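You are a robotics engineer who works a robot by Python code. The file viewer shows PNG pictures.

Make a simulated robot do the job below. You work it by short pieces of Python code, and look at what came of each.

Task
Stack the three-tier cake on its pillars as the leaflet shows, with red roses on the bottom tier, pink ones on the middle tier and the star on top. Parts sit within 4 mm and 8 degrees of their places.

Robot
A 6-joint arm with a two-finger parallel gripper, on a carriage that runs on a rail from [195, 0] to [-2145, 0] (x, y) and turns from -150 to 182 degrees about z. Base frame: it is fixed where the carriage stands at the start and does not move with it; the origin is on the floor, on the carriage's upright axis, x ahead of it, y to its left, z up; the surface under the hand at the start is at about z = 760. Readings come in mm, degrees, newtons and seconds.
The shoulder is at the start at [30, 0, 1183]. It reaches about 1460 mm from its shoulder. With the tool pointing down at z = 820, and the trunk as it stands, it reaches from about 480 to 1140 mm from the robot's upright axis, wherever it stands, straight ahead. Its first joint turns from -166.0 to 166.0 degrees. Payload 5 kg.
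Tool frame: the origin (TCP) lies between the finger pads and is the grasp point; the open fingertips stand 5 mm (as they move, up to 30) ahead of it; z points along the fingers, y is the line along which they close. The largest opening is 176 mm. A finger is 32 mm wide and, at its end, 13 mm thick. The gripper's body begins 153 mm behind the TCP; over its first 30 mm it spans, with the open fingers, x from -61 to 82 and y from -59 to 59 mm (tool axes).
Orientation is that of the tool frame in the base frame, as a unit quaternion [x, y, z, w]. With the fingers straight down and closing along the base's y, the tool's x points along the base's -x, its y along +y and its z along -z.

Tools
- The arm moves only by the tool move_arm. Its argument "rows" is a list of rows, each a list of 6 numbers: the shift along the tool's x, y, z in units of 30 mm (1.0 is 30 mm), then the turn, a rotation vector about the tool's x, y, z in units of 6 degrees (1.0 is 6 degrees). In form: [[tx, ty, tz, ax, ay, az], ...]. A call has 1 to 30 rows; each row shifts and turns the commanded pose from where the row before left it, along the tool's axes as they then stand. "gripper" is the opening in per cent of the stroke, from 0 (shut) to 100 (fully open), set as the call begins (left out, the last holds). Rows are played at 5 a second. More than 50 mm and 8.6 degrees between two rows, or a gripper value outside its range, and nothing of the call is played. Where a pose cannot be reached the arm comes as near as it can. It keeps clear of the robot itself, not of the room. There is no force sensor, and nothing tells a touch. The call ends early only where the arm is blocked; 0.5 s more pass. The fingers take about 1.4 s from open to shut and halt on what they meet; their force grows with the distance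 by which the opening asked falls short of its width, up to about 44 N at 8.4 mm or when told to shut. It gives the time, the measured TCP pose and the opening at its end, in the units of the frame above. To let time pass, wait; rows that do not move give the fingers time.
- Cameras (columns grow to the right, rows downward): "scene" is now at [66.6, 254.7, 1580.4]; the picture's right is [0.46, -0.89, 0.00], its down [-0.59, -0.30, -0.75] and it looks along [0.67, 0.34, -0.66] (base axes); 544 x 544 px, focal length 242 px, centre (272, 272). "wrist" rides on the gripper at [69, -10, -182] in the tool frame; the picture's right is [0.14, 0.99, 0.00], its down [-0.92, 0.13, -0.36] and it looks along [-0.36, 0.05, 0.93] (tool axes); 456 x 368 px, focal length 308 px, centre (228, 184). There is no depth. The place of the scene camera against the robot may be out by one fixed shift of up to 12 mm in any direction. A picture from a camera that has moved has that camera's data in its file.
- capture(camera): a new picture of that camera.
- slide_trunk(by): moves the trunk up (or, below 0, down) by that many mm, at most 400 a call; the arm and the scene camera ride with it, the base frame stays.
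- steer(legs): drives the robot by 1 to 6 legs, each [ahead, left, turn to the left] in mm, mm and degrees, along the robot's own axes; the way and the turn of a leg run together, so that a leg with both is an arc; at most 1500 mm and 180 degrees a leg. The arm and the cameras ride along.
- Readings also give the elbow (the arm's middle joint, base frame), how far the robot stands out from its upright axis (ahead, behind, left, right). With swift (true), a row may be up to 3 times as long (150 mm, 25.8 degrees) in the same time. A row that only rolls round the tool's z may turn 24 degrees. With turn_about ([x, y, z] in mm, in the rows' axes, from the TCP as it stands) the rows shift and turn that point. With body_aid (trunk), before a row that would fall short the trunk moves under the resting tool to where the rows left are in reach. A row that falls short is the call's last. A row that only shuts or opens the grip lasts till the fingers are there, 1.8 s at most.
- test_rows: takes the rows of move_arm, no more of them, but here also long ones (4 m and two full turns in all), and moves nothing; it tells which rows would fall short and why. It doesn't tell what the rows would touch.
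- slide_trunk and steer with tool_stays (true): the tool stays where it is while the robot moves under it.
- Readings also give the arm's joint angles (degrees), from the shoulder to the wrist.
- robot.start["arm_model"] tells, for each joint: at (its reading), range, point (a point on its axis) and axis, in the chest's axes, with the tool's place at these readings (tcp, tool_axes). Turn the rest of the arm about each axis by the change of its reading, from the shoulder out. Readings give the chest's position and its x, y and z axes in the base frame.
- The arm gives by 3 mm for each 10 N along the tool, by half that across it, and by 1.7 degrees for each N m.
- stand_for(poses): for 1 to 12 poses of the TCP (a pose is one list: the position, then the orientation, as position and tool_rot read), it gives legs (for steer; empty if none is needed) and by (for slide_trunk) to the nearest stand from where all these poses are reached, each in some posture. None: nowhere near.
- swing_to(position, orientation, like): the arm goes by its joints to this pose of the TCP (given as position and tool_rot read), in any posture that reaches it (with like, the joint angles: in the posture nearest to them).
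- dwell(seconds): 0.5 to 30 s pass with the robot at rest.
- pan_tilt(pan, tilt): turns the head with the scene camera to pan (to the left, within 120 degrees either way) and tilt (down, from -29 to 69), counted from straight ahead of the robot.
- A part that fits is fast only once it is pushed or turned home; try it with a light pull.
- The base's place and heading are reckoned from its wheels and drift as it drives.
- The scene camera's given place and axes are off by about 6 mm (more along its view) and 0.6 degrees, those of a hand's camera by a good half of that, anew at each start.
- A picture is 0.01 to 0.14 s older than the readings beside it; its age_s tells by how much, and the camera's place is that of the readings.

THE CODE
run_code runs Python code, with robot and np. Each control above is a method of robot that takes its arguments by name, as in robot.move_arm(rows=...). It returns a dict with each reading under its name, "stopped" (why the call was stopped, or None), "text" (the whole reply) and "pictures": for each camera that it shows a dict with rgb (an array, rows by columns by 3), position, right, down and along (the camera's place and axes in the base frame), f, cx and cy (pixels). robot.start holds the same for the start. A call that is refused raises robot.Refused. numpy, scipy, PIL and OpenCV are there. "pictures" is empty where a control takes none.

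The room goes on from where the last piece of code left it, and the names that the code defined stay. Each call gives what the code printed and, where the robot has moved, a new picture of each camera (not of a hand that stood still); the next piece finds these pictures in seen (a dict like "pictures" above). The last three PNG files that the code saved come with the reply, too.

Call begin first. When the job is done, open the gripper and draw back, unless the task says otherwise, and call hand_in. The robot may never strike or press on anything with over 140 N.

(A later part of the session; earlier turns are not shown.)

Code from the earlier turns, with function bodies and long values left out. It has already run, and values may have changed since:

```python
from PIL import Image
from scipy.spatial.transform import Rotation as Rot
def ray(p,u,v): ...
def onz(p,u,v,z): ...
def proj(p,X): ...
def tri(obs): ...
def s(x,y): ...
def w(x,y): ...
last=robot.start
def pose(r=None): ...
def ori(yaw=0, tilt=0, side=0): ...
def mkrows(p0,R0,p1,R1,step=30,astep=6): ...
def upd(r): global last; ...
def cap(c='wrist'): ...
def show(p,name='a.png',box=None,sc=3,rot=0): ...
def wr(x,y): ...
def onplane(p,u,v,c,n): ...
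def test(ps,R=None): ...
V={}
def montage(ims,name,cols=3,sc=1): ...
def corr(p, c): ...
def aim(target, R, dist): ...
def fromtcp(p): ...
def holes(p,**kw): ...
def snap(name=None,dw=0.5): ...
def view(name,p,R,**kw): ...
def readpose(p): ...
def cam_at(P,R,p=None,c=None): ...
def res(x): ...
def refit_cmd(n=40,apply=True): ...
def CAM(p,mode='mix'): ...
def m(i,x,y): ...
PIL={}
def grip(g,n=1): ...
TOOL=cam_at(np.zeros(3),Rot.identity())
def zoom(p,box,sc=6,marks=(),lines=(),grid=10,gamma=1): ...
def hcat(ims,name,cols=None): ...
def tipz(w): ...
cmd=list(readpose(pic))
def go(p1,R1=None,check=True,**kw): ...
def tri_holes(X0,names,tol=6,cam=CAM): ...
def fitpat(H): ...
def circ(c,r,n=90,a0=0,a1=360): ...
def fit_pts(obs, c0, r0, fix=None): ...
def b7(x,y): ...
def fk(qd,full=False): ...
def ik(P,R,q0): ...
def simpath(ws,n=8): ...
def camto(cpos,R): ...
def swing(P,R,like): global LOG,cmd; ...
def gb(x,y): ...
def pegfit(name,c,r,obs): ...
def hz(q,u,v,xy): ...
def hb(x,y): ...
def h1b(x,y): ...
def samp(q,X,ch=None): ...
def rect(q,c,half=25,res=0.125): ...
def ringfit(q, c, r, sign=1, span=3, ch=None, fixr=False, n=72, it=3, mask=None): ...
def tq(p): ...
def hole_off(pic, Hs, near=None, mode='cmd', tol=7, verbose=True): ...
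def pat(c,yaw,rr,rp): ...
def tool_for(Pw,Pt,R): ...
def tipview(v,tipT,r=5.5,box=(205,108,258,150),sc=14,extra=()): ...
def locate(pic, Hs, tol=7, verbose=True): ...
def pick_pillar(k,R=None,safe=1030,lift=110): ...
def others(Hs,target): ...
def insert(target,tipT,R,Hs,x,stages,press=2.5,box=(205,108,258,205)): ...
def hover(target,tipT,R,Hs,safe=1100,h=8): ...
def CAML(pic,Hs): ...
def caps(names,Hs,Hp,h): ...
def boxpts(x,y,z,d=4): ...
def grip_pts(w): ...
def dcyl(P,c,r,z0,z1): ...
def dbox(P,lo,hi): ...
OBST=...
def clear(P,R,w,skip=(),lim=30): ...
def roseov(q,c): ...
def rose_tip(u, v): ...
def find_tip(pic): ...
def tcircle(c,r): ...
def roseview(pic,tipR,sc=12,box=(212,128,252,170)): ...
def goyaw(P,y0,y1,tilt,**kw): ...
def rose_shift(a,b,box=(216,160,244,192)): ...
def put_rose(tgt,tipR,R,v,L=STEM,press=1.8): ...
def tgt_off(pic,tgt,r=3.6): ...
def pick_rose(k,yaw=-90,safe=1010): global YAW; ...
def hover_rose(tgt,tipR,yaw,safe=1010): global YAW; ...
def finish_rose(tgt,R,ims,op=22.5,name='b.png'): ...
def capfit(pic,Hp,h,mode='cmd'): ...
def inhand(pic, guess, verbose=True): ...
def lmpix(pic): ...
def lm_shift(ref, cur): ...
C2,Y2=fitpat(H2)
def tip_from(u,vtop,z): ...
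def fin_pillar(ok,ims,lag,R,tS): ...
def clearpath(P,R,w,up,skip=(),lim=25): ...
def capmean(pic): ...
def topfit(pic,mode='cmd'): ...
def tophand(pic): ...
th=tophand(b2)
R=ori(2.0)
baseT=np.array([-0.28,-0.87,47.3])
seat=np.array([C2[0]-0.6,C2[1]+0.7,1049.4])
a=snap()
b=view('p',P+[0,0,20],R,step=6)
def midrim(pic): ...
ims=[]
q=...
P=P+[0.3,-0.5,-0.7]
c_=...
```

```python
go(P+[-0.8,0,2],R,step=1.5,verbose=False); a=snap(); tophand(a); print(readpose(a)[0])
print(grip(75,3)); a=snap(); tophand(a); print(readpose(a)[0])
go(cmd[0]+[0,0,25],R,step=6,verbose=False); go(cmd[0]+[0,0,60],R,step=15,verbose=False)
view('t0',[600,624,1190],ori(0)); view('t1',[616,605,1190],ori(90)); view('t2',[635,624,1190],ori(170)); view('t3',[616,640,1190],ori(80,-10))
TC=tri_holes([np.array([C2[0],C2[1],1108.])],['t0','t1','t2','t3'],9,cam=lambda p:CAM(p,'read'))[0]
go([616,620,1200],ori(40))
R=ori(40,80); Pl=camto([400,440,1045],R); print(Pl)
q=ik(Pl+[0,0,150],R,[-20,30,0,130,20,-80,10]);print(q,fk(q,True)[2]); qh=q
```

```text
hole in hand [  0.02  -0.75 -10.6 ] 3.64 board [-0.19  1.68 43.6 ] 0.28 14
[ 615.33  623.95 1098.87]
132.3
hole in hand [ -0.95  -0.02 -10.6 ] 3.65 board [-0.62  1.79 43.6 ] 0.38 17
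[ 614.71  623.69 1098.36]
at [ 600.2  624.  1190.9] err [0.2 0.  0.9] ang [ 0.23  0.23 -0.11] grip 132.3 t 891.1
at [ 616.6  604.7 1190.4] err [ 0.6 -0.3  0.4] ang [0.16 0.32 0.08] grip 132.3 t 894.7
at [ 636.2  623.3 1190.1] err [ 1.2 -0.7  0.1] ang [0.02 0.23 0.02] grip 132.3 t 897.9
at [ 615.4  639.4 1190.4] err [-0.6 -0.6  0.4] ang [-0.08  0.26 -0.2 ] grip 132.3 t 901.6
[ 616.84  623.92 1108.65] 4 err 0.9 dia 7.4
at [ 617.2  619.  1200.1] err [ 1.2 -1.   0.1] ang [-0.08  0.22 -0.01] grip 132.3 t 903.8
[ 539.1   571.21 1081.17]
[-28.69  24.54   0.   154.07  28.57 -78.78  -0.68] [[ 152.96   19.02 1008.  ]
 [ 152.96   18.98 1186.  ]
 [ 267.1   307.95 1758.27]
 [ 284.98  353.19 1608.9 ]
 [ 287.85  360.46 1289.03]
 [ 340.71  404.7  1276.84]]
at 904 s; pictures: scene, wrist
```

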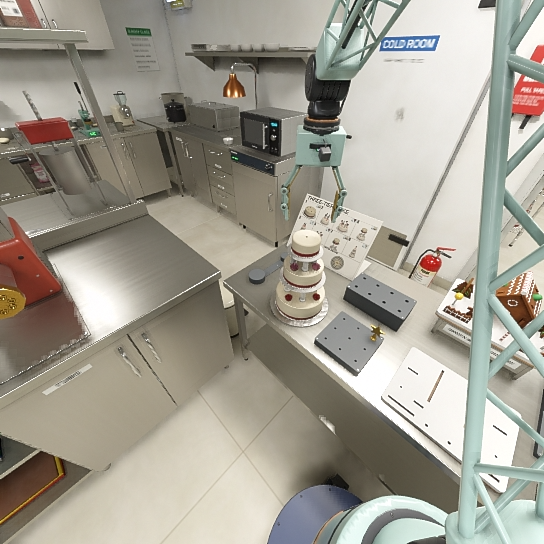

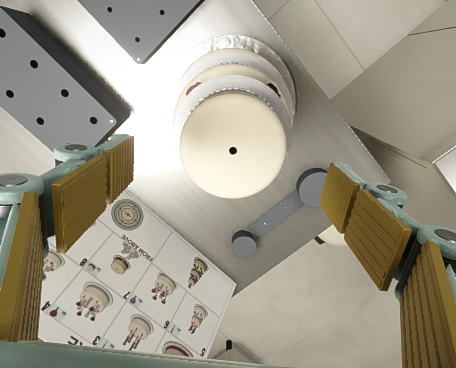

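```python
go([480,620,1240],ori(0),grip=100)
R=ori(0,80); Pl=camto([285,624,1048],R); Ph=np.array([Pl[0]-20,Pl[1],1240])
qh=ik(Ph,R,[-48,40,0,130,85,-80,0]);print(qh,fk(qh,True)[2]); print(ik(Pl,R,qh))
OBST['cake3']=lambda P:np.minimum(dcyl(P,TC,52,1050,1109),dcyl(P,TC,65,1049,1060))
print(clearpath(Pl,R,176,160,lim=70))
swing(Ph,R,qh)
u0=view('u0',Pl,R,step=20)
show(u0,'a.png',rot=180,box=(130,0,340,200),sc=7)
```

```text
at [ 479.9  618.3 1240.4] err [-0.1 -1.7  0.4] ang [ 0.23 -0.57 -0.23] grip 175.7 t 905.5
[-52.58  32.37   0.   123.91  96.18 -81.79 -23.95] [[ 152.96   19.34 1008.1 ]
 [ 152.97   19.38 1186.1 ]
 [ 137.27  404.98 1710.58]
 [ 133.15  506.6  1590.86]
 [ 127.97  635.13 1297.89]
 [ 196.89  635.07 1285.67]]
[-50.72  46.47   0.   125.06  91.95 -80.18  -8.59]
{}
Traceback (most recent call last):
  File "code83", line 7, in <module>
    swing(Ph,R,qh)
    ~~~~~^^^^^^^^^
  File "code29", line 5, in swing
    r=upd(robot.swing_to(position=[float(x) for x in P],orientation=[float(x) for x in R.as_quat()],like=[float(x) for x in like]))
          ~~~~~~~~~~~~~~^^^^^^^^^^^^^^^^^^^^^^^^^^^^^^^^^^^^^^^^^^^^^^^^^^^^^^^^^^^^^^^^^^^^^^^^^^^^^^^^^^^^^^^^^^^^^^^^^^^^^^^^^^
Refused: it found no way there; nothing moved
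at 905 s; pictures: scene, wrist
```

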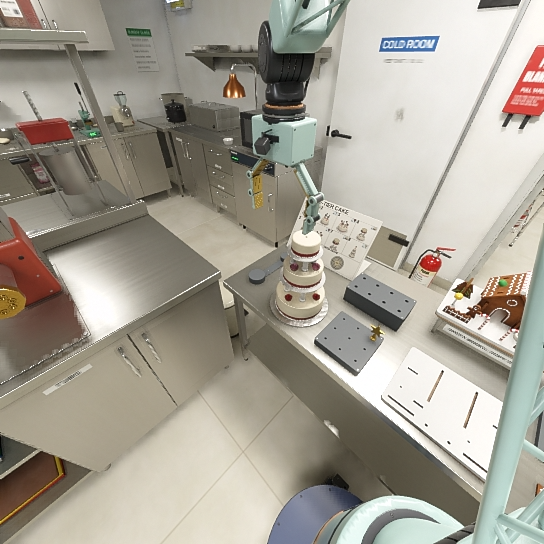

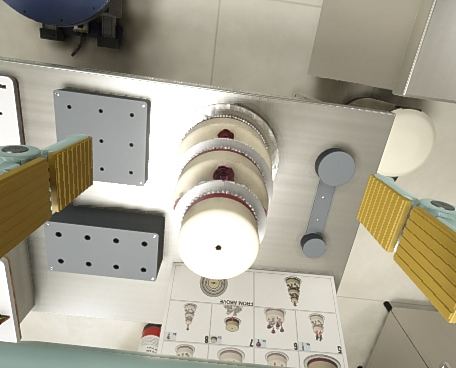

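```python
R=ori(0,80)
simpath([([420,624,1110],ori(0,0)),([430,630,1100],ori(0,40)),(Pl,R)])
test([([420,624,1110],ori(0,0)),([430,630,1100],ori(0,40)),(Pl,R)])
R2=ori(125,80); P2=camto([617+330*np.cos(np.radians(305)),624+330*np.sin(np.radians(305)),1048],R2); print(P2)
simpath([([720,460,1240],ori(125,0)),([730,460,1200],ori(125,40)),(P2+[0,0,100],R2),(P2,R2)])
print(clearpath(P2,R2,176,100,lim=90))
R3=ori(-35,80); P3=camto([617+330*np.cos(np.radians(145)),624+330*np.sin(np.radians(145)),1048],R3); print(P3)
simpath([([480,720,1240],ori(-35,0)),([480,720,1200],ori(-35,40)),(P3+[0,0,100],R3),(P3,R3)])
test([([480,720,1240],ori(-35,0)),([480,720,1200],ori(-35,40)),(P3+[0,0,100],R3),(P3,R3)])
print(clearpath(P3,R3,176,100,lim=90))
```

```text
tcp [ 420.  624. 1110.] q [-26.  24. 113.   0.  43.  66.] min|q5| 43.0 elbow [ 278.  303. 1759.] wrist [ 420.  624. 1443.] cam [ 351.  614. 1293.]
tcp [ 430.  630. 1100.] q [-44.  28. 123. -63.  46. 136.] min|q5| 37.0 elbow [ 188.  358. 1741.] wrist [ 216.  630. 1355.] cam [ 260.  620. 1196.]
tcp [ 476.  635. 1084.] q [-51.  46. 125. -88.  80. 171.] min|q5| 49.0 elbow [ 149.  521. 1601.] wrist [ 148.  635. 1142.] cam [ 284.  625. 1048.]
every row is in reach
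[ 687.7   503.68 1084.17]
tcp [ 720.  460. 1240.] q [  2.  22.  98.   0.  60. -87.] min|q5| 58.0 elbow [ 381.  197. 1770.] wrist [ 720.  460. 1573.] cam [ 768.  409. 1423.]
tcp [ 730.  460. 1200.] q [  19.   30.  101.   42.   68. -127.] min|q5| 59.0 elbow [ 492.  148. 1727.] wrist [ 853.  285. 1455.] cam [ 836.  326. 1296.]
tcp [ 688.  504. 1184.] q [  23.   43.  106.   69.   90. -152.] min|q5| 70.0 elbow [ 613.  157. 1627.] wrist [ 876.  235. 1242.] cam [ 806.  352. 1148.]
tcp [ 688.  504. 1084.] q [  23.   51.  107.   69.   88. -159.] min|q5| 88.0 elbow [ 664.  172. 1560.] wrist [ 876.  235. 1142.] cam [ 806.  352. 1048.]
{'house': 48.5}
[ 509.42  712.88 1084.17]
tcp [ 480.  720. 1240.] q [-25.  27.  90.   0.  63. 100.] min|q5| 59.0 elbow [ 294.  321. 1746.] wrist [ 480.  720. 1573.] cam [ 418.  751. 1423.]
tcp [ 480.  720. 1200.] q [-40.  36.  88. -37.  78. 130.] min|q5| 64.0 elbow [ 229.  435. 1682.] wrist [ 305.  843. 1455.] cam [ 335.  810. 1296.]
tcp [ 509.  713. 1184.] q [-45.  51.  86. -61. 101. 143.] min|q5| 81.0 elbow [ 206.  551. 1558.] wrist [ 241.  901. 1242.] cam [ 346.  815. 1148.]
tcp [ 509.  713. 1084.] q [-45.  58.  86. -60.  98. 149.] min|q5| 98.0 elbow [ 210.  589. 1496.] wrist [ 241.  901. 1142.] cam [ 346.  815. 1048.]
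every row is in reach
{}
at 905 s; pictures: scene, wrist
```

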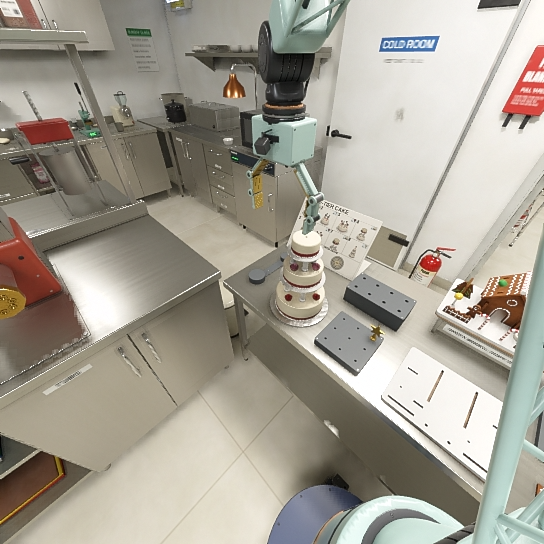

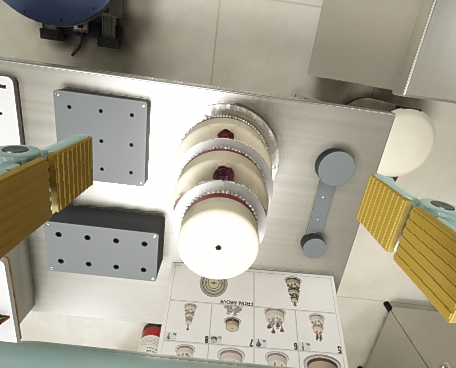

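```python
R=ori(-14,80); cp=np.array([617+330*np.cos(np.radians(166)),624+330*np.sin(np.radians(166)),1046]); Pl=camto(cp,R)
print(clearpath(Pl-[0,0,122],R,176,130,lim=70))
simpath([([420,660,1110],ori(-14,0)),([430,670,1100],ori(-14,40)),(Pl,R),(Pl-[0,0,122],R)])
go([420,660,1240],ori(-14,0),verbose=False); go([420,660,1110],ori(-14,0),verbose=False); go([430,670,1100],ori(-14,40),astep=5,verbose=False)
u0=view('u0',Pl,R,step=15,astep=5)
show(u0,'a.png',rot=180,box=(140,20,330,200),sc=7)
u1=view('u1',Pl-[0,0,122],R,step=15)
show(u1,'b.png',rot=180,box=(110,10,360,210),sc=6)
```

```text
{'cake2': 67.5}
tcp [ 420.  660. 1110.] q [-28.  27. 109.   0.  45.  81.] min|q5| 45.0 elbow [ 280.  326. 1746.] wrist [ 420.  660. 1443.] cam [ 351.  667. 1293.]
tcp [ 430.  670. 1100.] q [-45.  33. 111. -50.  56. 135.] min|q5| 44.0 elbow [ 191.  408. 1707.] wrist [ 222.  722. 1355.] cam [ 262.  702. 1196.]
tcp [ 485.  668. 1082.] q [-49.  50. 110. -75.  85. 161.] min|q5| 59.0 elbow [ 163.  547. 1568.] wrist [ 166.  748. 1140.] cam [ 296.  705. 1046.]
tcp [485. 668. 960.] q [-49.  60. 108. -75.  83. 168.] min|q5| 83.0 elbow [ 164.  606. 1469.] wrist [ 166.  748. 1018.] cam [296. 705. 924.]
at [ 484.9  668.  1084.4] err [ 0.19 -0.42  2.23] ang [ 0.42  0.34 -0.39] grip 175.7 t 912.3
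at [484.3 669.1 961.3] err [-0.41  0.68  1.13] ang [ 0.07 -0.03 -0.03] grip 175.7 t 915.0
at 915 s; pictures: scene, wrist, a.png, b.png
```

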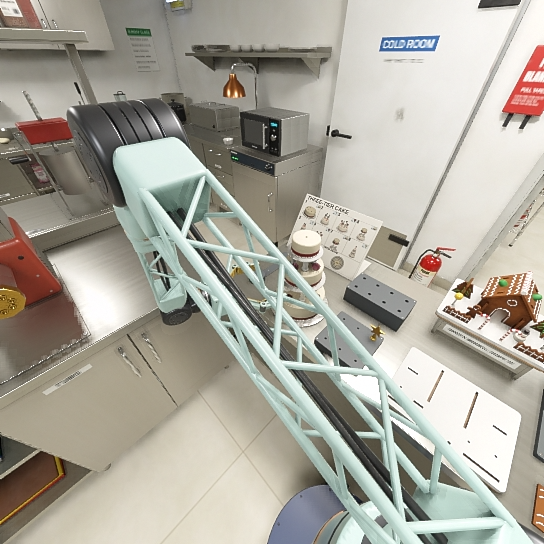

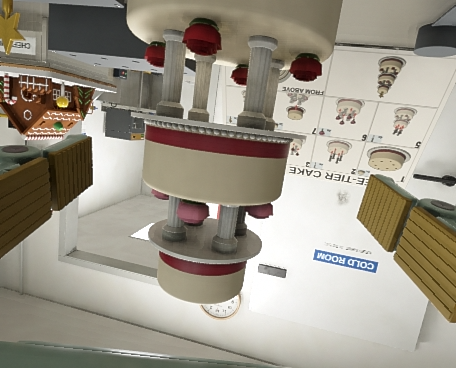

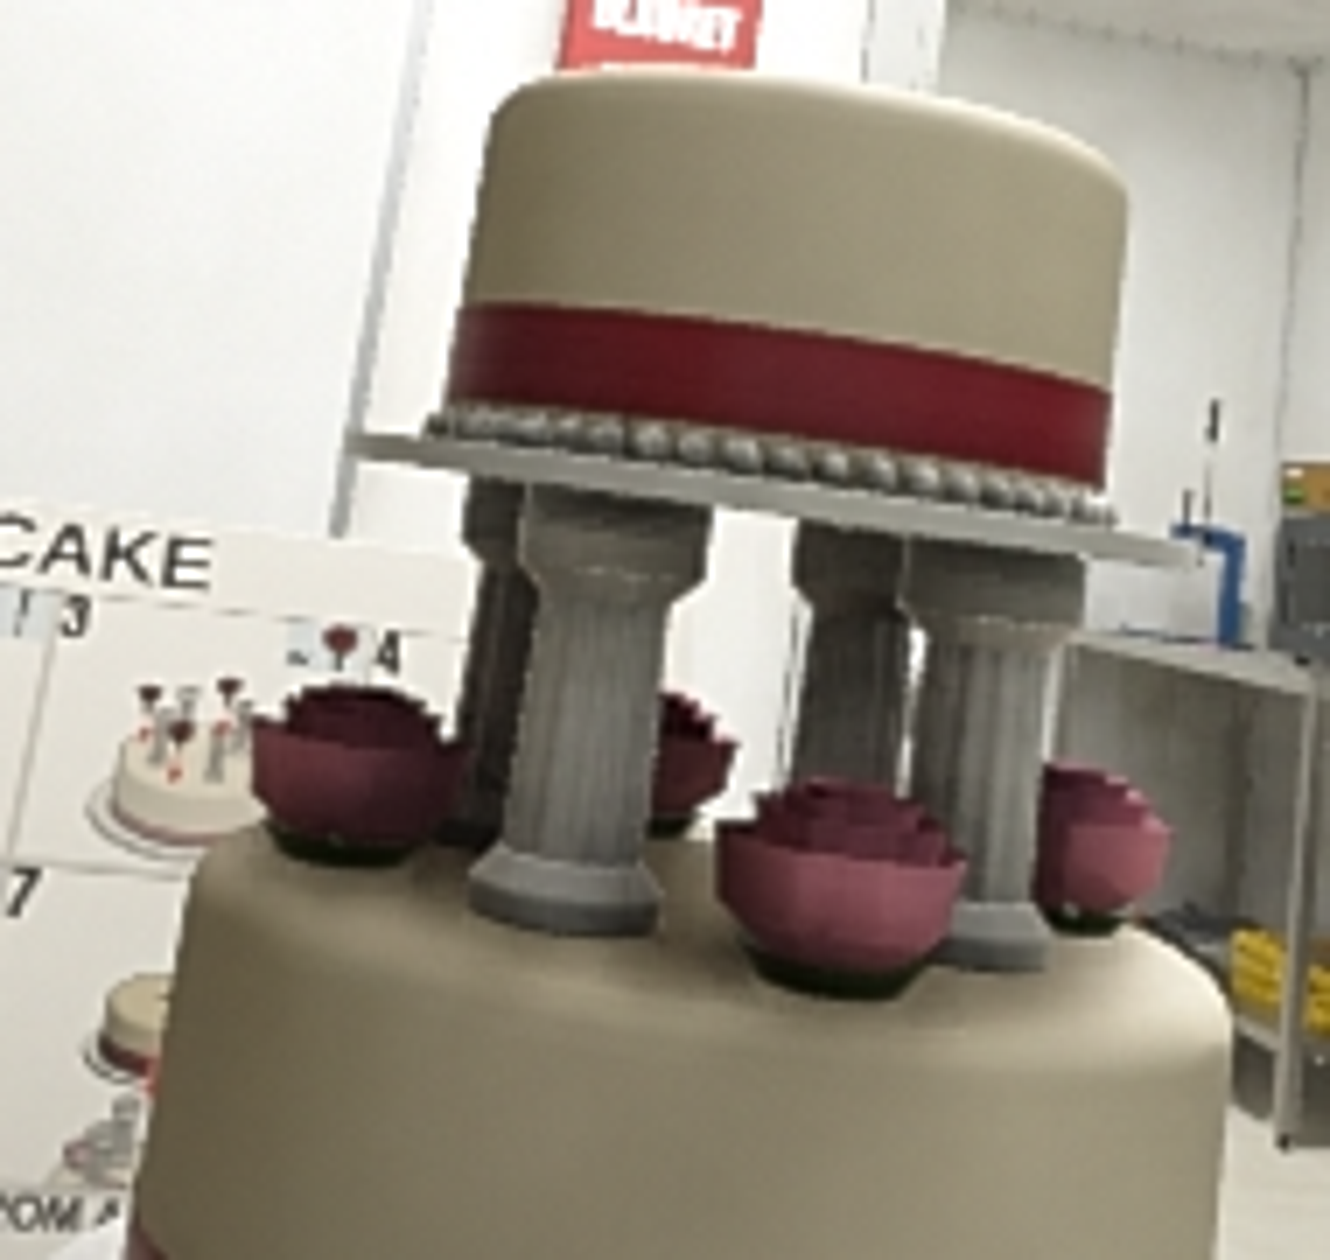

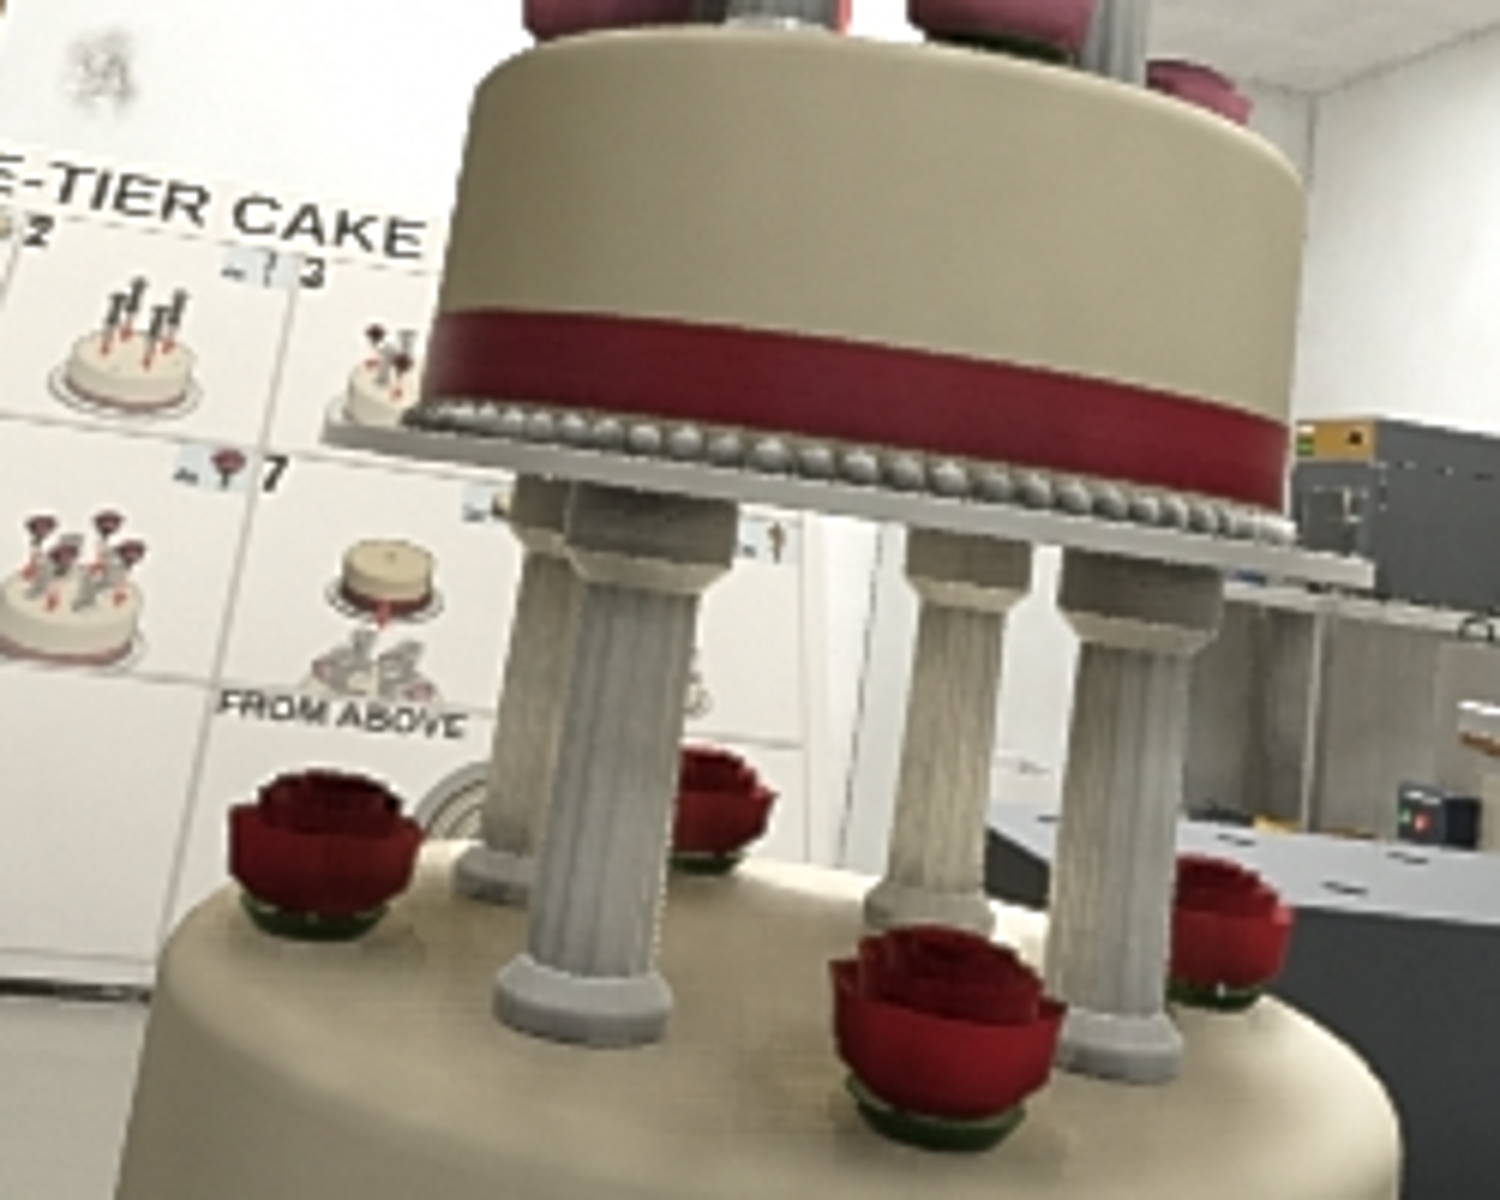

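```python
go(Pl,R,step=20,verbose=False); go([430,670,1100],ori(-14,40),astep=5,verbose=False); go([420,660,1110],ori(-14,0),astep=5,verbose=False)
go([420,660,1200],ori(-14,0),verbose=False); go([600,380,1200],ori(-14,0),verbose=False); print(last['joint angles'])
LOG=[]
STAR=np.array([658.8,306.3,795.])
grip(40)
view('s0',[660,306,950],ori(0)); view('s1',[610,306,930],ori(0,10)); view('s2',[659,306,950],ori(-90,0)); 
R=ori(-90,20); view('s3',[659,325,930],R); refit_cmd()
def starlines(q,c=STAR,yaw=0):
    a=np.radians(90+36*np.arange(11)); r=np.array([30,12.5]*5+[30]); L=[]
    for dx in (-3.5,3.5):
        X=np.stack([0*a+dx,r*np.cos(a),48.5+r*np.sin(a)],1); L.append(proj(q,Rot.from_euler('z',yaw,degrees=True).apply(X)+c))
    return L+[proj(q,circ(c,10))]
ims=[]
for k in ('s0','s1','s2','s3'):
    q=CAM(V[k]); u,v=proj(q,STAR+[0,0,40]); ims.append(zoom(q,(u-50,v-50,u+50,v+50),7,lines=starlines(q)))
hcat(ims,'a.png',2)
```

```text
[1.3, 12.9, 0.0, 118.1, 1.1, 48.9, 51.5]
at [660.1 306.8 950.5] err [0.1 0.8 0.5] ang [0.23 0.11 0.23] grip 70.8 t 929.3
Traceback (most recent call last):
  File "code86", line 7, in <module>
    view('s0',[660,306,950],ori(0)); view('s1',[610,306,930],ori(0,10)); view('s2',[659,306,950],ori(-90,0));
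                                     ~~~~^^^^^^^^^^^^^^^^^^^^^^^^^^^^^^
  File "code17", line 24, in view
    go(p,R,**kw); return snap(name)
    ~~^^^^^^^^^^
  File "code23", line 11, in go
    if 'every row' not in t: raise RuntimeError(t)
                             ^^^^^^^^^^^^^^^^^^^^^
RuntimeError: would fall short: row 2 (row 2: the arm can't take that pose from this posture; short by 5.0 mm and 1.0 degrees; another posture of the arm reaches the last pose; with body_aid the robot looks for a place from which the rows are in reach)
at 930 s; pictures: scene, wrist
```

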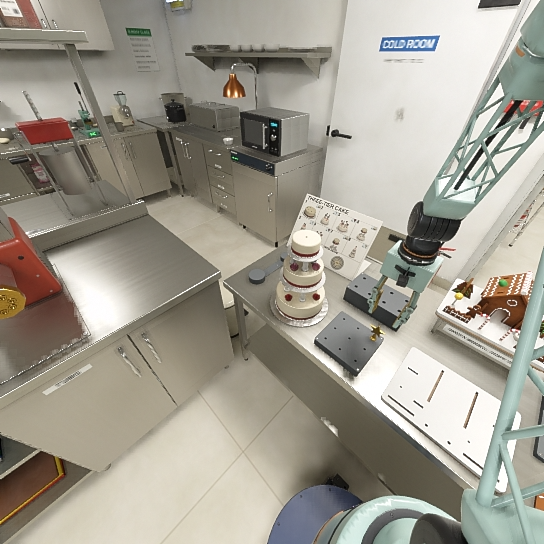

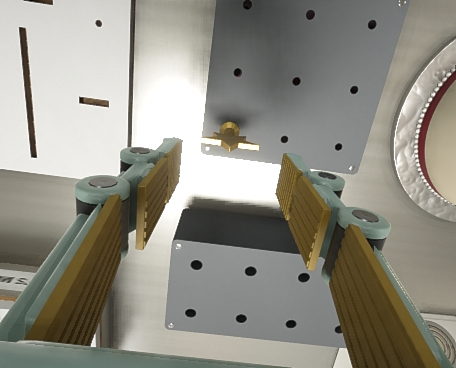

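```python
view('s1',[715,306,950],ori(0)); view('s2',[659,306,950],ori(-90,0)); 
R=ori(-90,20); print(clear(np.array([659,325,930.]),R,70,skip=['star'],lim=60)); view('s3',[659,325,930],R); refit_cmd()
def starlines(q,c=STAR,yaw=0):
    a=np.radians(90+36*np.arange(11)); r=np.array([30,12.5]*5+[30]); L=[]
    for dx in (-3.5,3.5):
        X=np.stack([0*a+dx,r*np.cos(a),48.5+r*np.sin(a)],1); L.append(proj(q,Rot.from_euler('z',yaw,degrees=True).apply(X)+c))
    return L+[proj(q,circ(c,10))]
ims=[]
for k in ('s0','s1','s2','s3'):
    q=CAM(V[k]); u,v=proj(q,STAR+[0,0,40]); ims.append(zoom(q,(u-50,v-50,u+50,v+50),7,lines=starlines(q)))
hcat(ims,'a.png',2)
```

```text
at [714.6 306.9 950.7] err [-0.4  0.9  0.7] ang [0.11 0.69 0.23] grip 70.8 t 930.6
at [659.2 305.6 950.2] err [ 0.2 -0.4  0.2] ang [ 0.16 -0.16 -0.  ] grip 70.8 t 934.1
{}
at [659.2 325.9 930.5] err [0.2 0.9 0.5] ang [-0.03  0.15 -0.11] grip 70.8 t 935.7
G [-0.24  0.57  0.34  0.11  0.05  0.13] res [0.48 0.57 0.28 0.09 0.09 0.08]
at 936 s; pictures: scene, wrist, a.png
```

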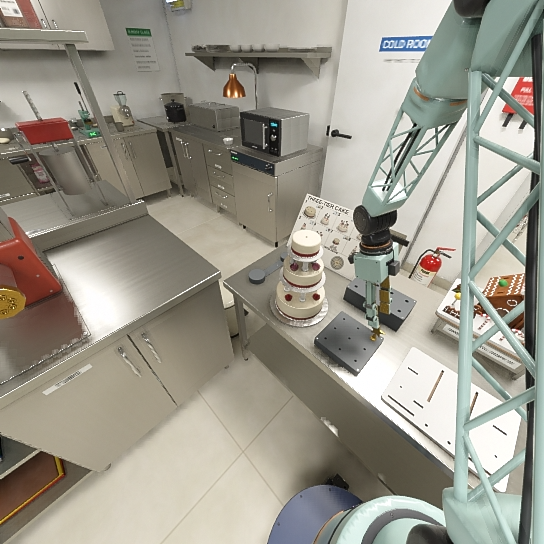

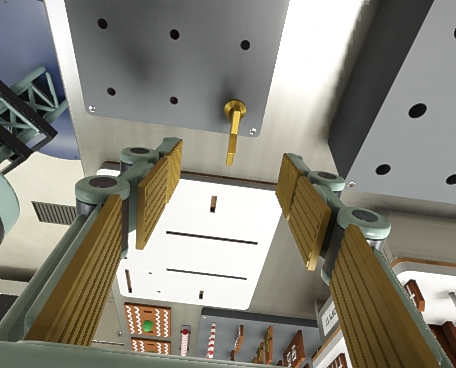

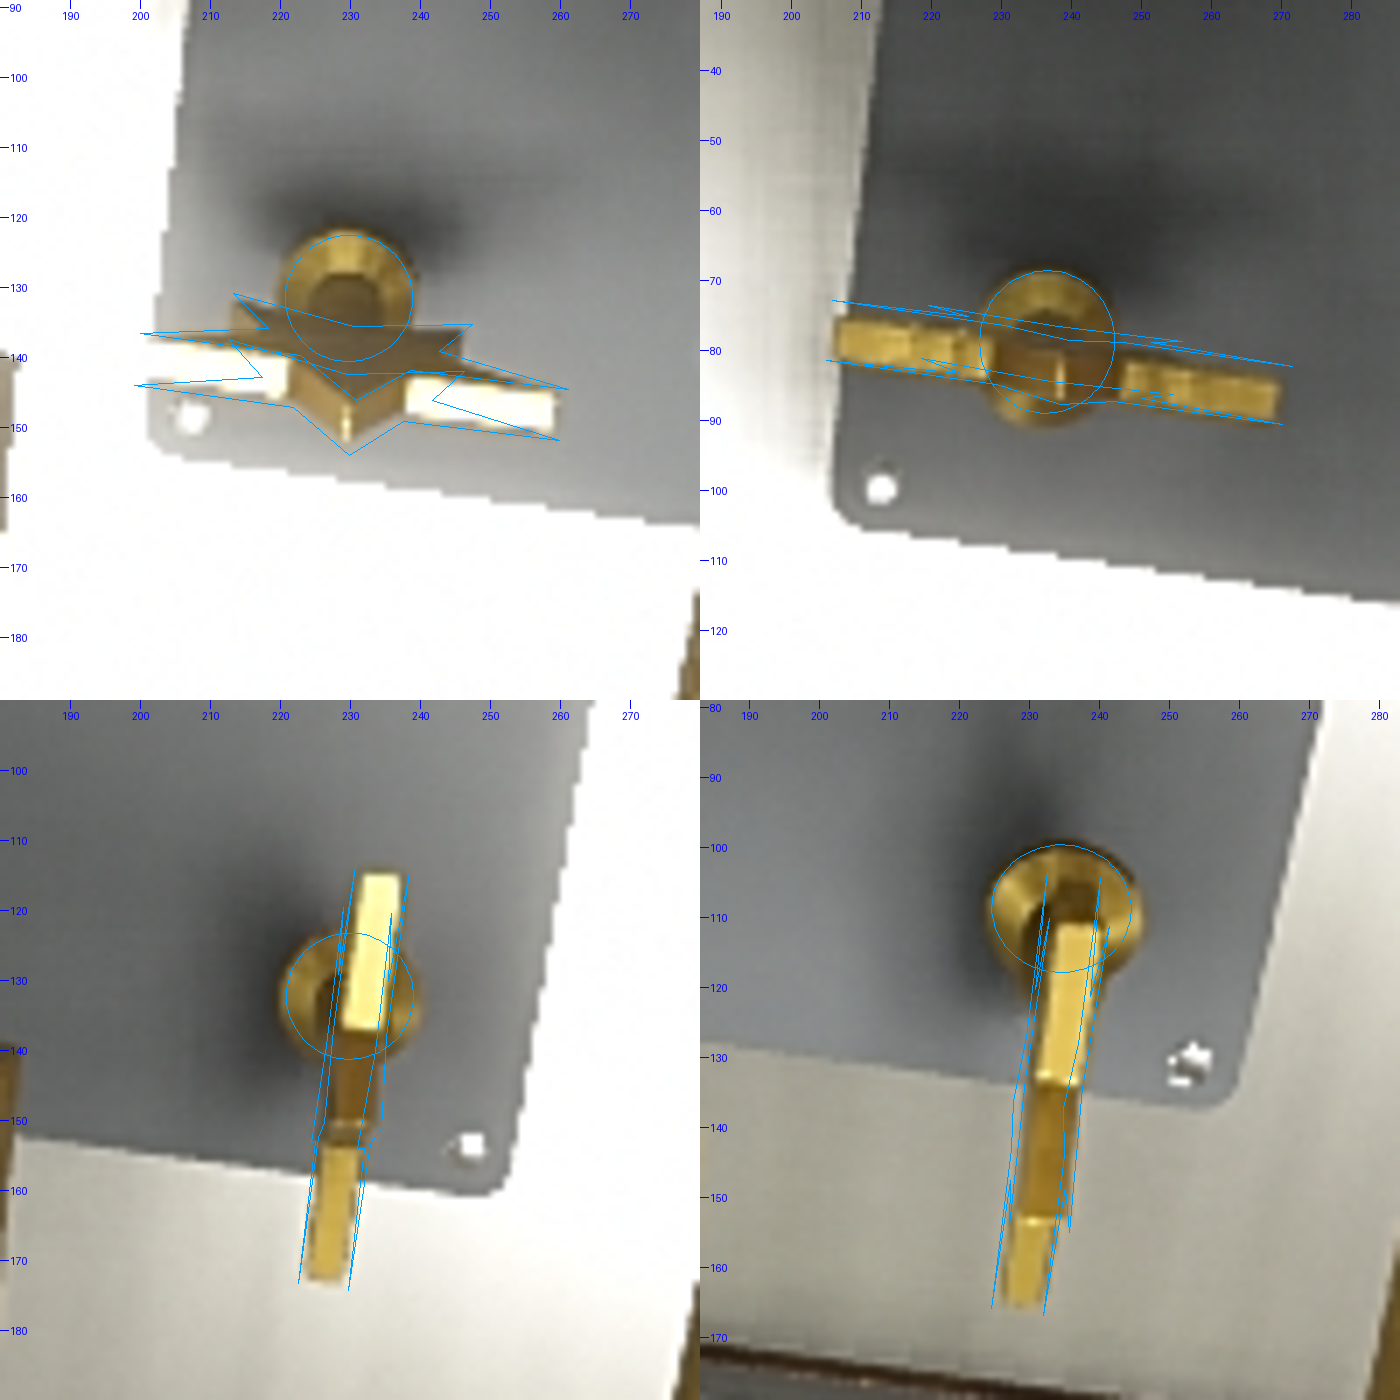

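```python
starT=np.array([0,-0.7,14.0]); R=ori(-90,20); YAW=-90
P=tool_for(STAR+[0,0,48.5],starT,R); print(clearpath(P,R,30,330,skip=['star'],lim=50))
grip(17); go(P+[0,0,55],R,verbose=False)
a=view('p',P+[0,0,30],R,step=10); 
def star_y(pic):
    # middle of the plate, along the near arm's top face
    q=CAM(pic,'cmd'); ys=np.linspace(10,25,12); xs=np.arange(-8,8.01,0.1)
    X=np.stack(np.broadcast_arrays(STAR[0]+xs[None,:],STAR[1]+ys[:,None],795+57.6),-1)
    I=samp(q,X,(1,0,-1)).mean(0); w_=np.clip((I-I.min())/(np.median(I[I>0.6*I.max()])-I.min()),0,1); return (w_*xs).sum()/w_.sum(), w_.sum()*0.1
print(star_y(a)); dx=star_y(a)[0]
b=view('p',P+[dx,0,0],R,step=6); print(star_y(b))
hcat([zoom(i,(190,110,275,230),7,lines=starlines(CAM(i,'cmd'),STAR+[dx,0,0])) for i in (a,b)],'a.png')
```

```text
{'tray': 29.4}
at [659.8 310.8 887.2] err [ 0.3  -0.29  0.54] ang [-0.11  0.23 -0.12] grip 29.6 t 938.9
(np.float64(-0.6795108010439638), np.float32(6.5047836))
at [659.1 311.1 857.3] err [0.28 0.01 0.64] ang [-0.11  0.23 -0.12] grip 29.6 t 941.0
(np.float64(-0.8402656075252435), np.float32(5.750982))
at 941 s; pictures: scene, wrist, a.png
```

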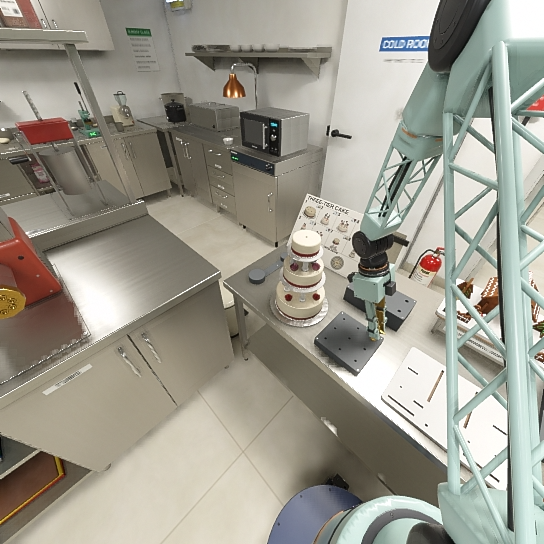

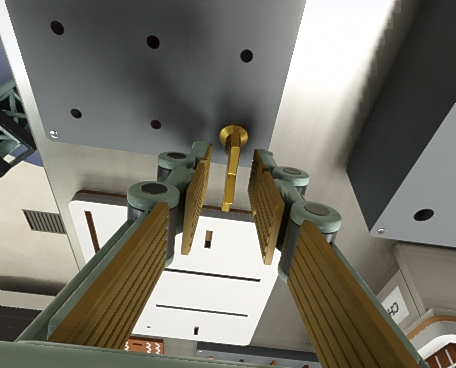

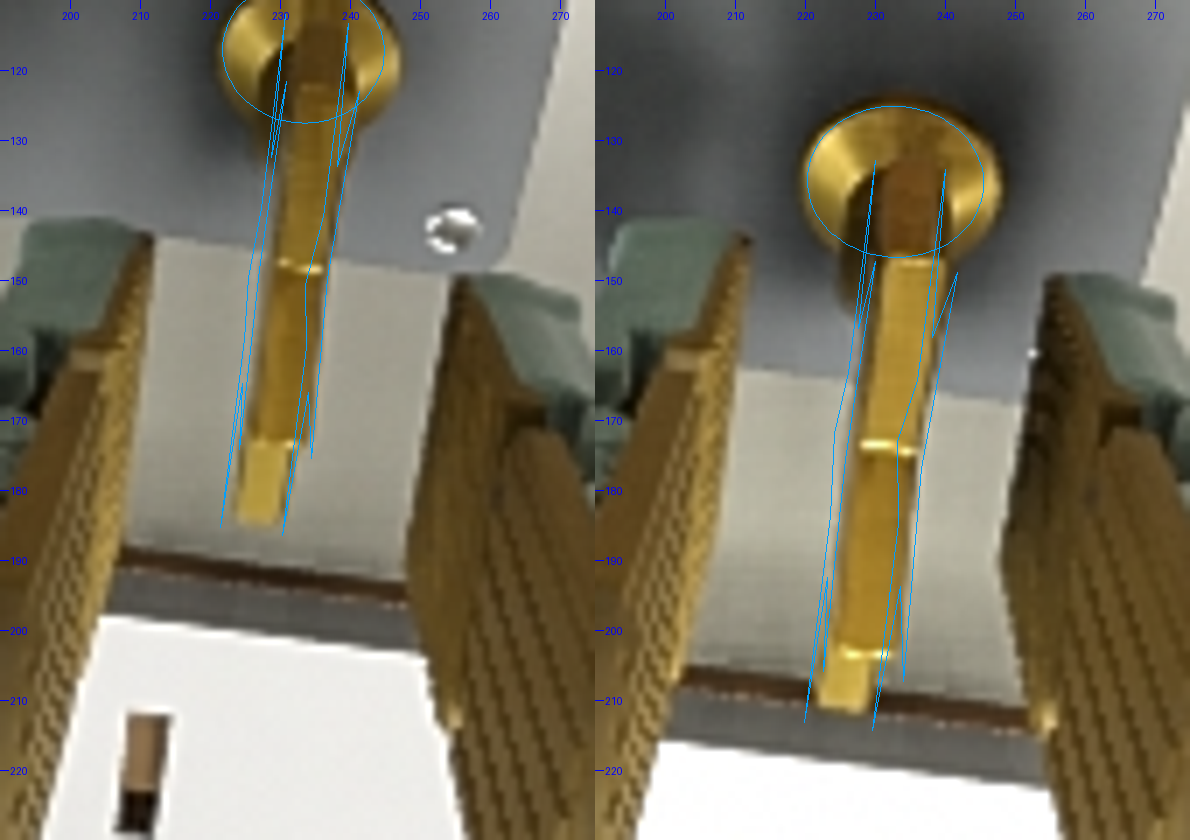

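```python
go(cmd[0]+[0.4,0,0],R,verbose=False)
print(grip(7,2)); print(grip(0.6,3)); a=snap()
go(cmd[0]+[0,0,10],R,step=3,verbose=False); c1=view('p',cmd[0]+[0,0,27],R,step=6); c2=view('p',cmd[0]+[0,0,25],R,step=10)
hcat([zoom(i,(205,90,265,185),9) for i in (a,c1,c2)],'a.png')
```

```text
12.2
5.8
at [659.7 310.5 893.6] err [ 0.48 -0.59 -0.06] ang [0.05 0.09 0.07] grip 5.8 t 947.3
at [660.5 312.4 918.1] err [ 1.28  1.31 -0.56] ang [0.13 0.17 0.05] grip 5.8 t 948.8
at 949 s; pictures: scene, wrist, a.png
```

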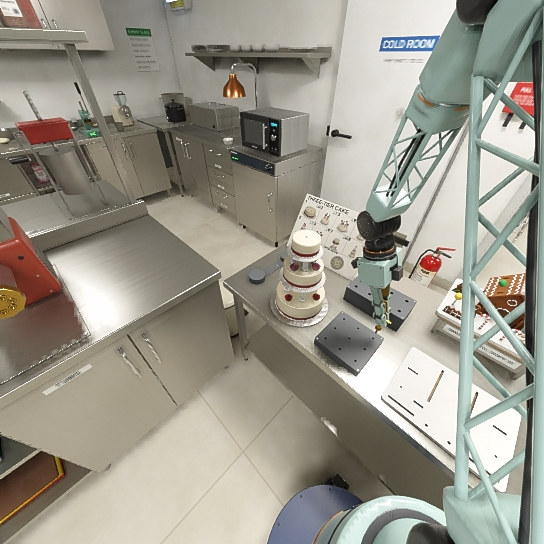

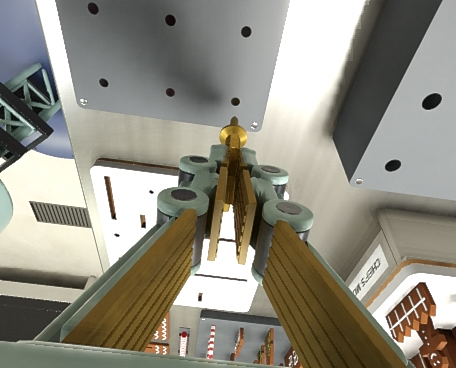

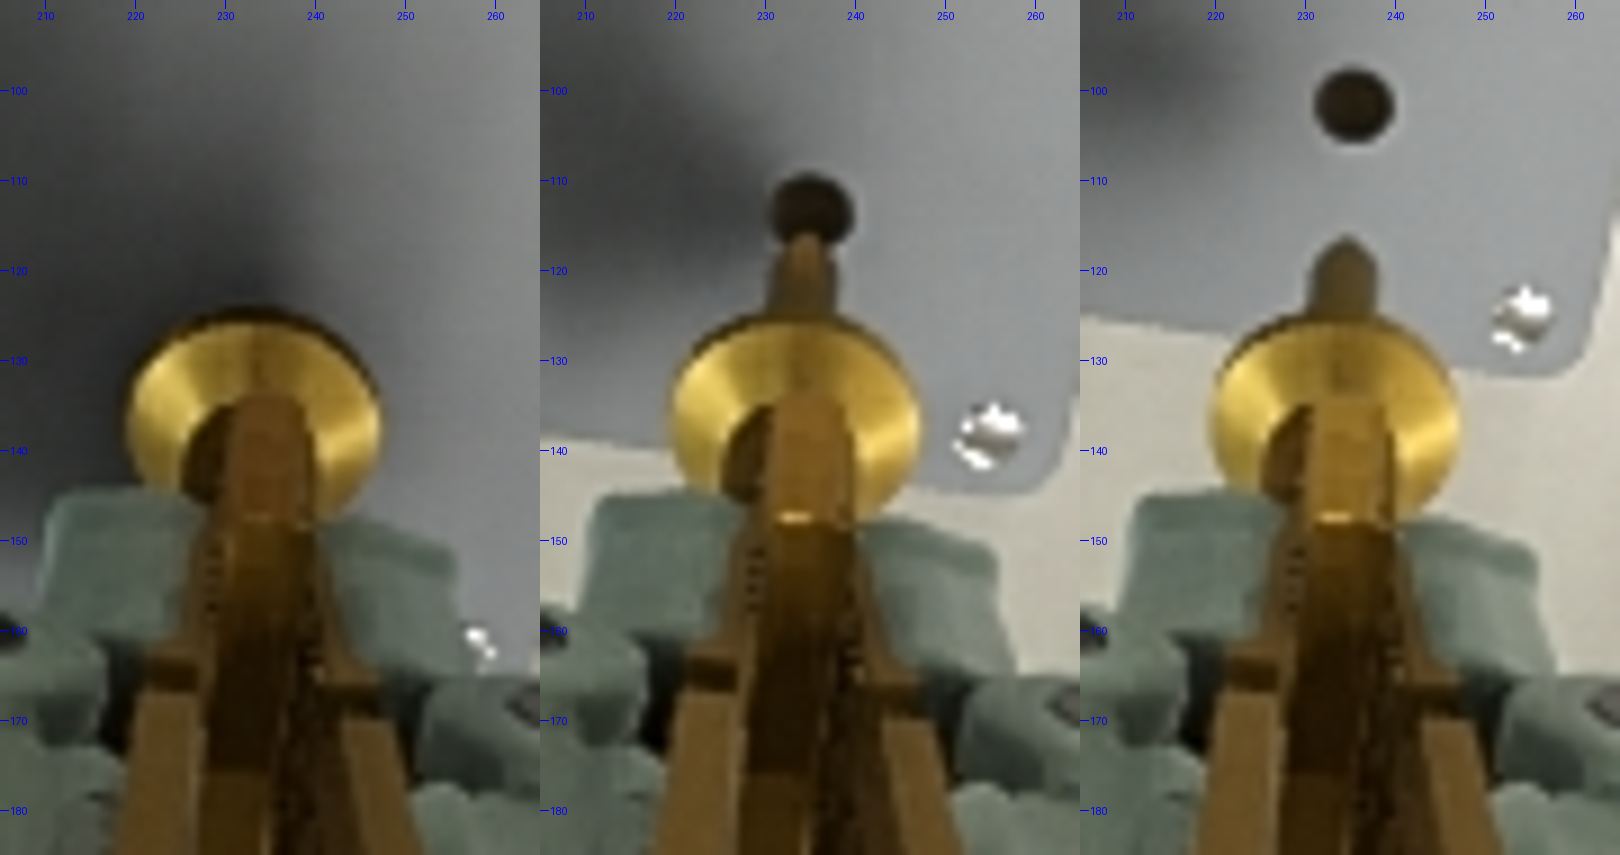

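```python
dn20=ori(0,20).inv().apply([0,0,-1]); LS=30
print(proj(TOOL,starT+dn20*(48.5+LS)))
tipS=onplane(TOOL,234.5,117.3,starT+dn20*(48.5+LS),dn20); print(tipS)
R2=ori(-88.2,20); tgt=np.array([TC[0],TC[1],1108.6]); P=tool_for(tgt,tipS,R2); print(P)
go([cmd[0][0],cmd[0][1],1255],R,step=25); go([P[0],P[1],1255],R2,step=20); R=R2; YAW=-88.2
v=view('p',P+[0,0,25],R,step=10); print(tgt_off(v,tgt),readpose(v)[0]-v['cp'])
def starview(i,sc=9): 
    t=tq(i); return zoom(t,(205,90,265,160),sc,marks=[proj(t,tipS)])
hcat([starview(i) for i in (c2,v)],'a.png')
```

```text
[234.1 117.6]
[27.17 -0.4  87.65]
[ 617.1   628.38 1200.26]
at [ 659.3  310.5 1254.6] err [ 0.08 -0.59 -0.4 ] ang [-0.12  0.24 -0.04] grip 5.8 t 952.6
at [ 617.4  627.8 1255.1] err [ 0.3  -0.58  0.1 ] ang [-0.04 -0.04 -0.15] grip 5.8 t 956.5
at [ 618.7  628.7 1225. ] err [ 1.6   0.32 -0.26] ang [ 0.04  0.01 -0.32] grip 5.8 t 957.5
[-1.56 -0.46  0.  ] [ 1.6  -0.28 -1.1 ]
at 958 s; pictures: scene, wrist, a.png
```

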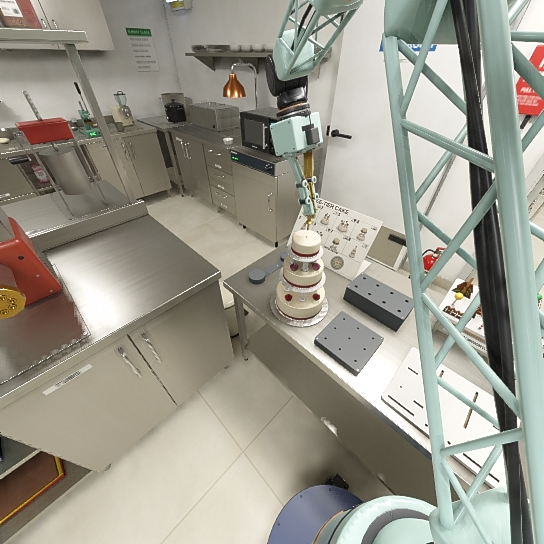

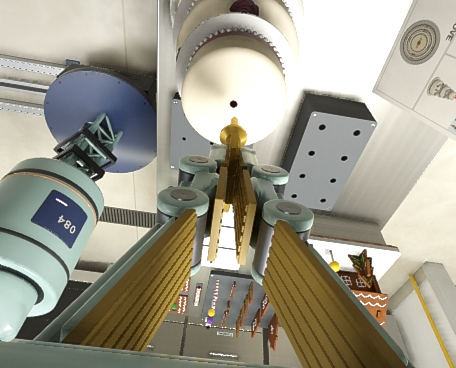

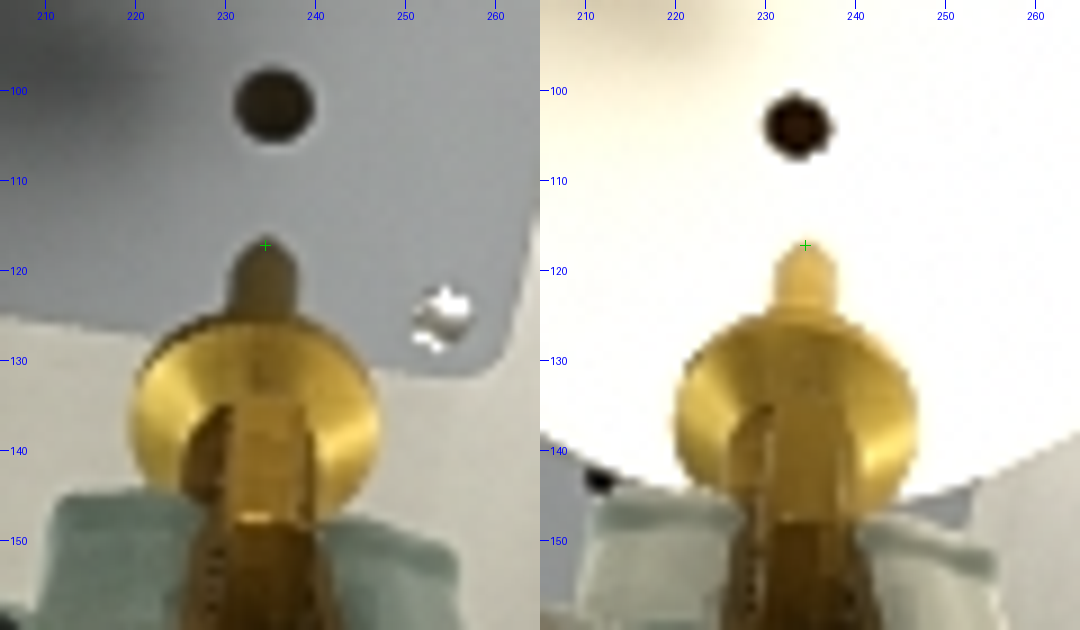

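```python
off=np.array([-1.56,-0.1,0.5])
v1=view('p',P+off+[0,0,11],R,step=5); o1=tgt_off(v1,tgt); print(o1,readpose(v1)[0]-v1['cp'])
if o1 is not None: off[:2]=(off[:2]+o1[:2]+[0,0.3])/2
ims=[v1]; ok=True
for d in (2,-5,-14,-24,-29.5,-32):
    w_=view('p',P+off+[0,0,d],R,step=2.5,verbose=False); ims.append(w_); lag=readpose(w_)[0]-w_['cp']; sh=rose_shift(v1,w_,(218,122,248,145)); print(d,'lag',lag,'slip',sh,w_['grip'])
    if d>-28 and (lag[2]>2 or (np.abs(sh[0]).max()>1.5 and sh[1]>0.5)): print('resists'); ok=False; go(cmd[0]+[0,0,6],step=2); break
hcat([starview(i,4) for i in ims],'a.png')
```

```text
at [ 616.7  628.3 1212.3] err [1.16 0.02 0.54] ang [ 0.04  0.01 -0.32] grip 5.8 t 959.0
[-1.94 -0.52  0.  ] [ 1.66 -0.24  0.66]
2 lag [ 0.84 -0.12 -0.22] slip (array([0., 0.]), 0.97) 5.8
-5 lag [ 1.44 -0.39  0.46] slip (array([0., 0.]), 0.94) 5.8
-14 lag [ 1.07 -0.07  0.73] slip (array([0., 0.]), 0.68) 5.8
-24 lag [1.52 1.01 0.9 ] slip (array([-0.25, -0.25]), 0.56) 5.8
-29.5 lag [1.39 0.05 1.13] slip (array([-0.25, -0.5 ]), 0.53) 5.8
-32 lag [1.26 2.01 2.36] slip (array([ 0.  , -0.75]), 0.57) 5.8
at 968 s; pictures: scene, wrist, a.png
```

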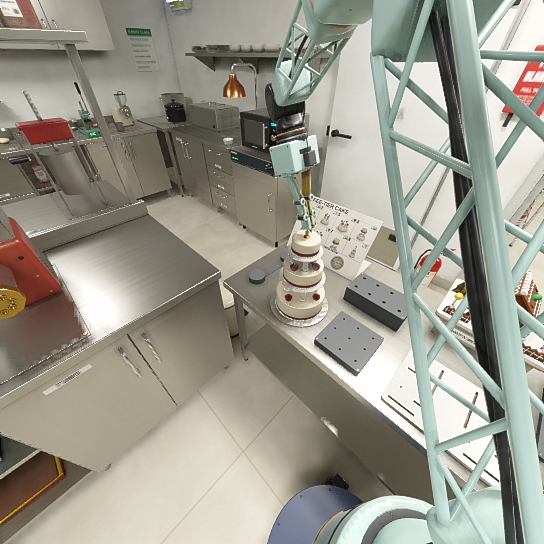

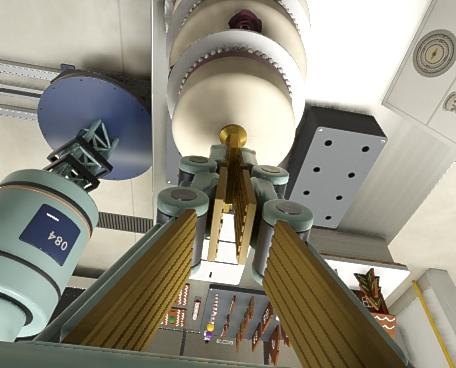

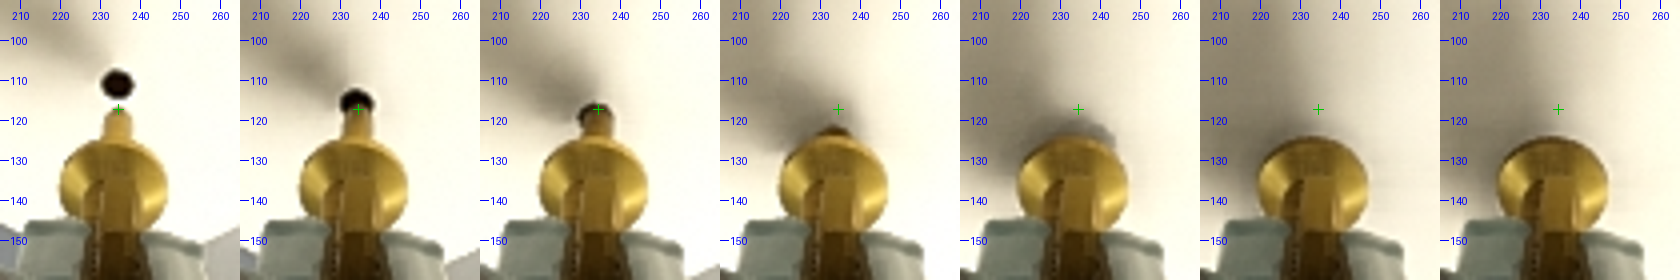

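```python
w_=view('p',cmd[0]+[0,0,-1.5],R,step=1.5,verbose=False); print(readpose(w_)[0]-w_['cp'],readpose(w_)[0],readpose(ims[-1])[0])
go(cmd[0]+[0,0,3],R,step=1.5,verbose=False)
print(grip(18,3)); a=snap()
go(cmd[0]+[0,0,30],R,step=6,verbose=False); go(cmd[0]+[0,0,50],R,step=15,verbose=False)
grip(60)
view('z0',[617,624,1255],ori(-88,0)); view('z1',[617,624,1255],ori(0)); view('z2',[670,624,1255],ori(0)); view('z3',[617,624,1255],ori(90))
ims=[]
for k in ('z0','z1','z2','z3'):
    q=CAM(V[k],'read'); u,v=proj(q,tgt+[0,0,30]); ims.append(zoom(q,(u-55,v-55,u+55,v+55),7,lines=starlines(q,tgt,1.8)))
hcat(ims,'a.png',2)
```

```text
[1.27 2.13 3.73] [ 616.62  630.35 1170.99] [ 616.61  630.23 1171.11]
32.3
at [ 618.1  624.2 1255.7] err [1.1 0.2 0.7] ang [ 0.01 -0.32 -0.06] grip 105.4 t 976.3
at [ 618.6  624.  1255.5] err [1.6 0.  0.5] ang [ 0.11 -0.11  0.23] grip 105.4 t 979.7
at [ 669.9  626.2 1254.2] err [-0.1  2.2 -0.8] ang [ 0.    0.46 -0.11] grip 105.4 t 981.1
at [ 618.   624.6 1254.4] err [ 1.   0.6 -0.6] ang [-0.08 -0.24 -0.16] grip 105.4 t 984.6
at 985 s; pictures: scene, wrist, a.png
```

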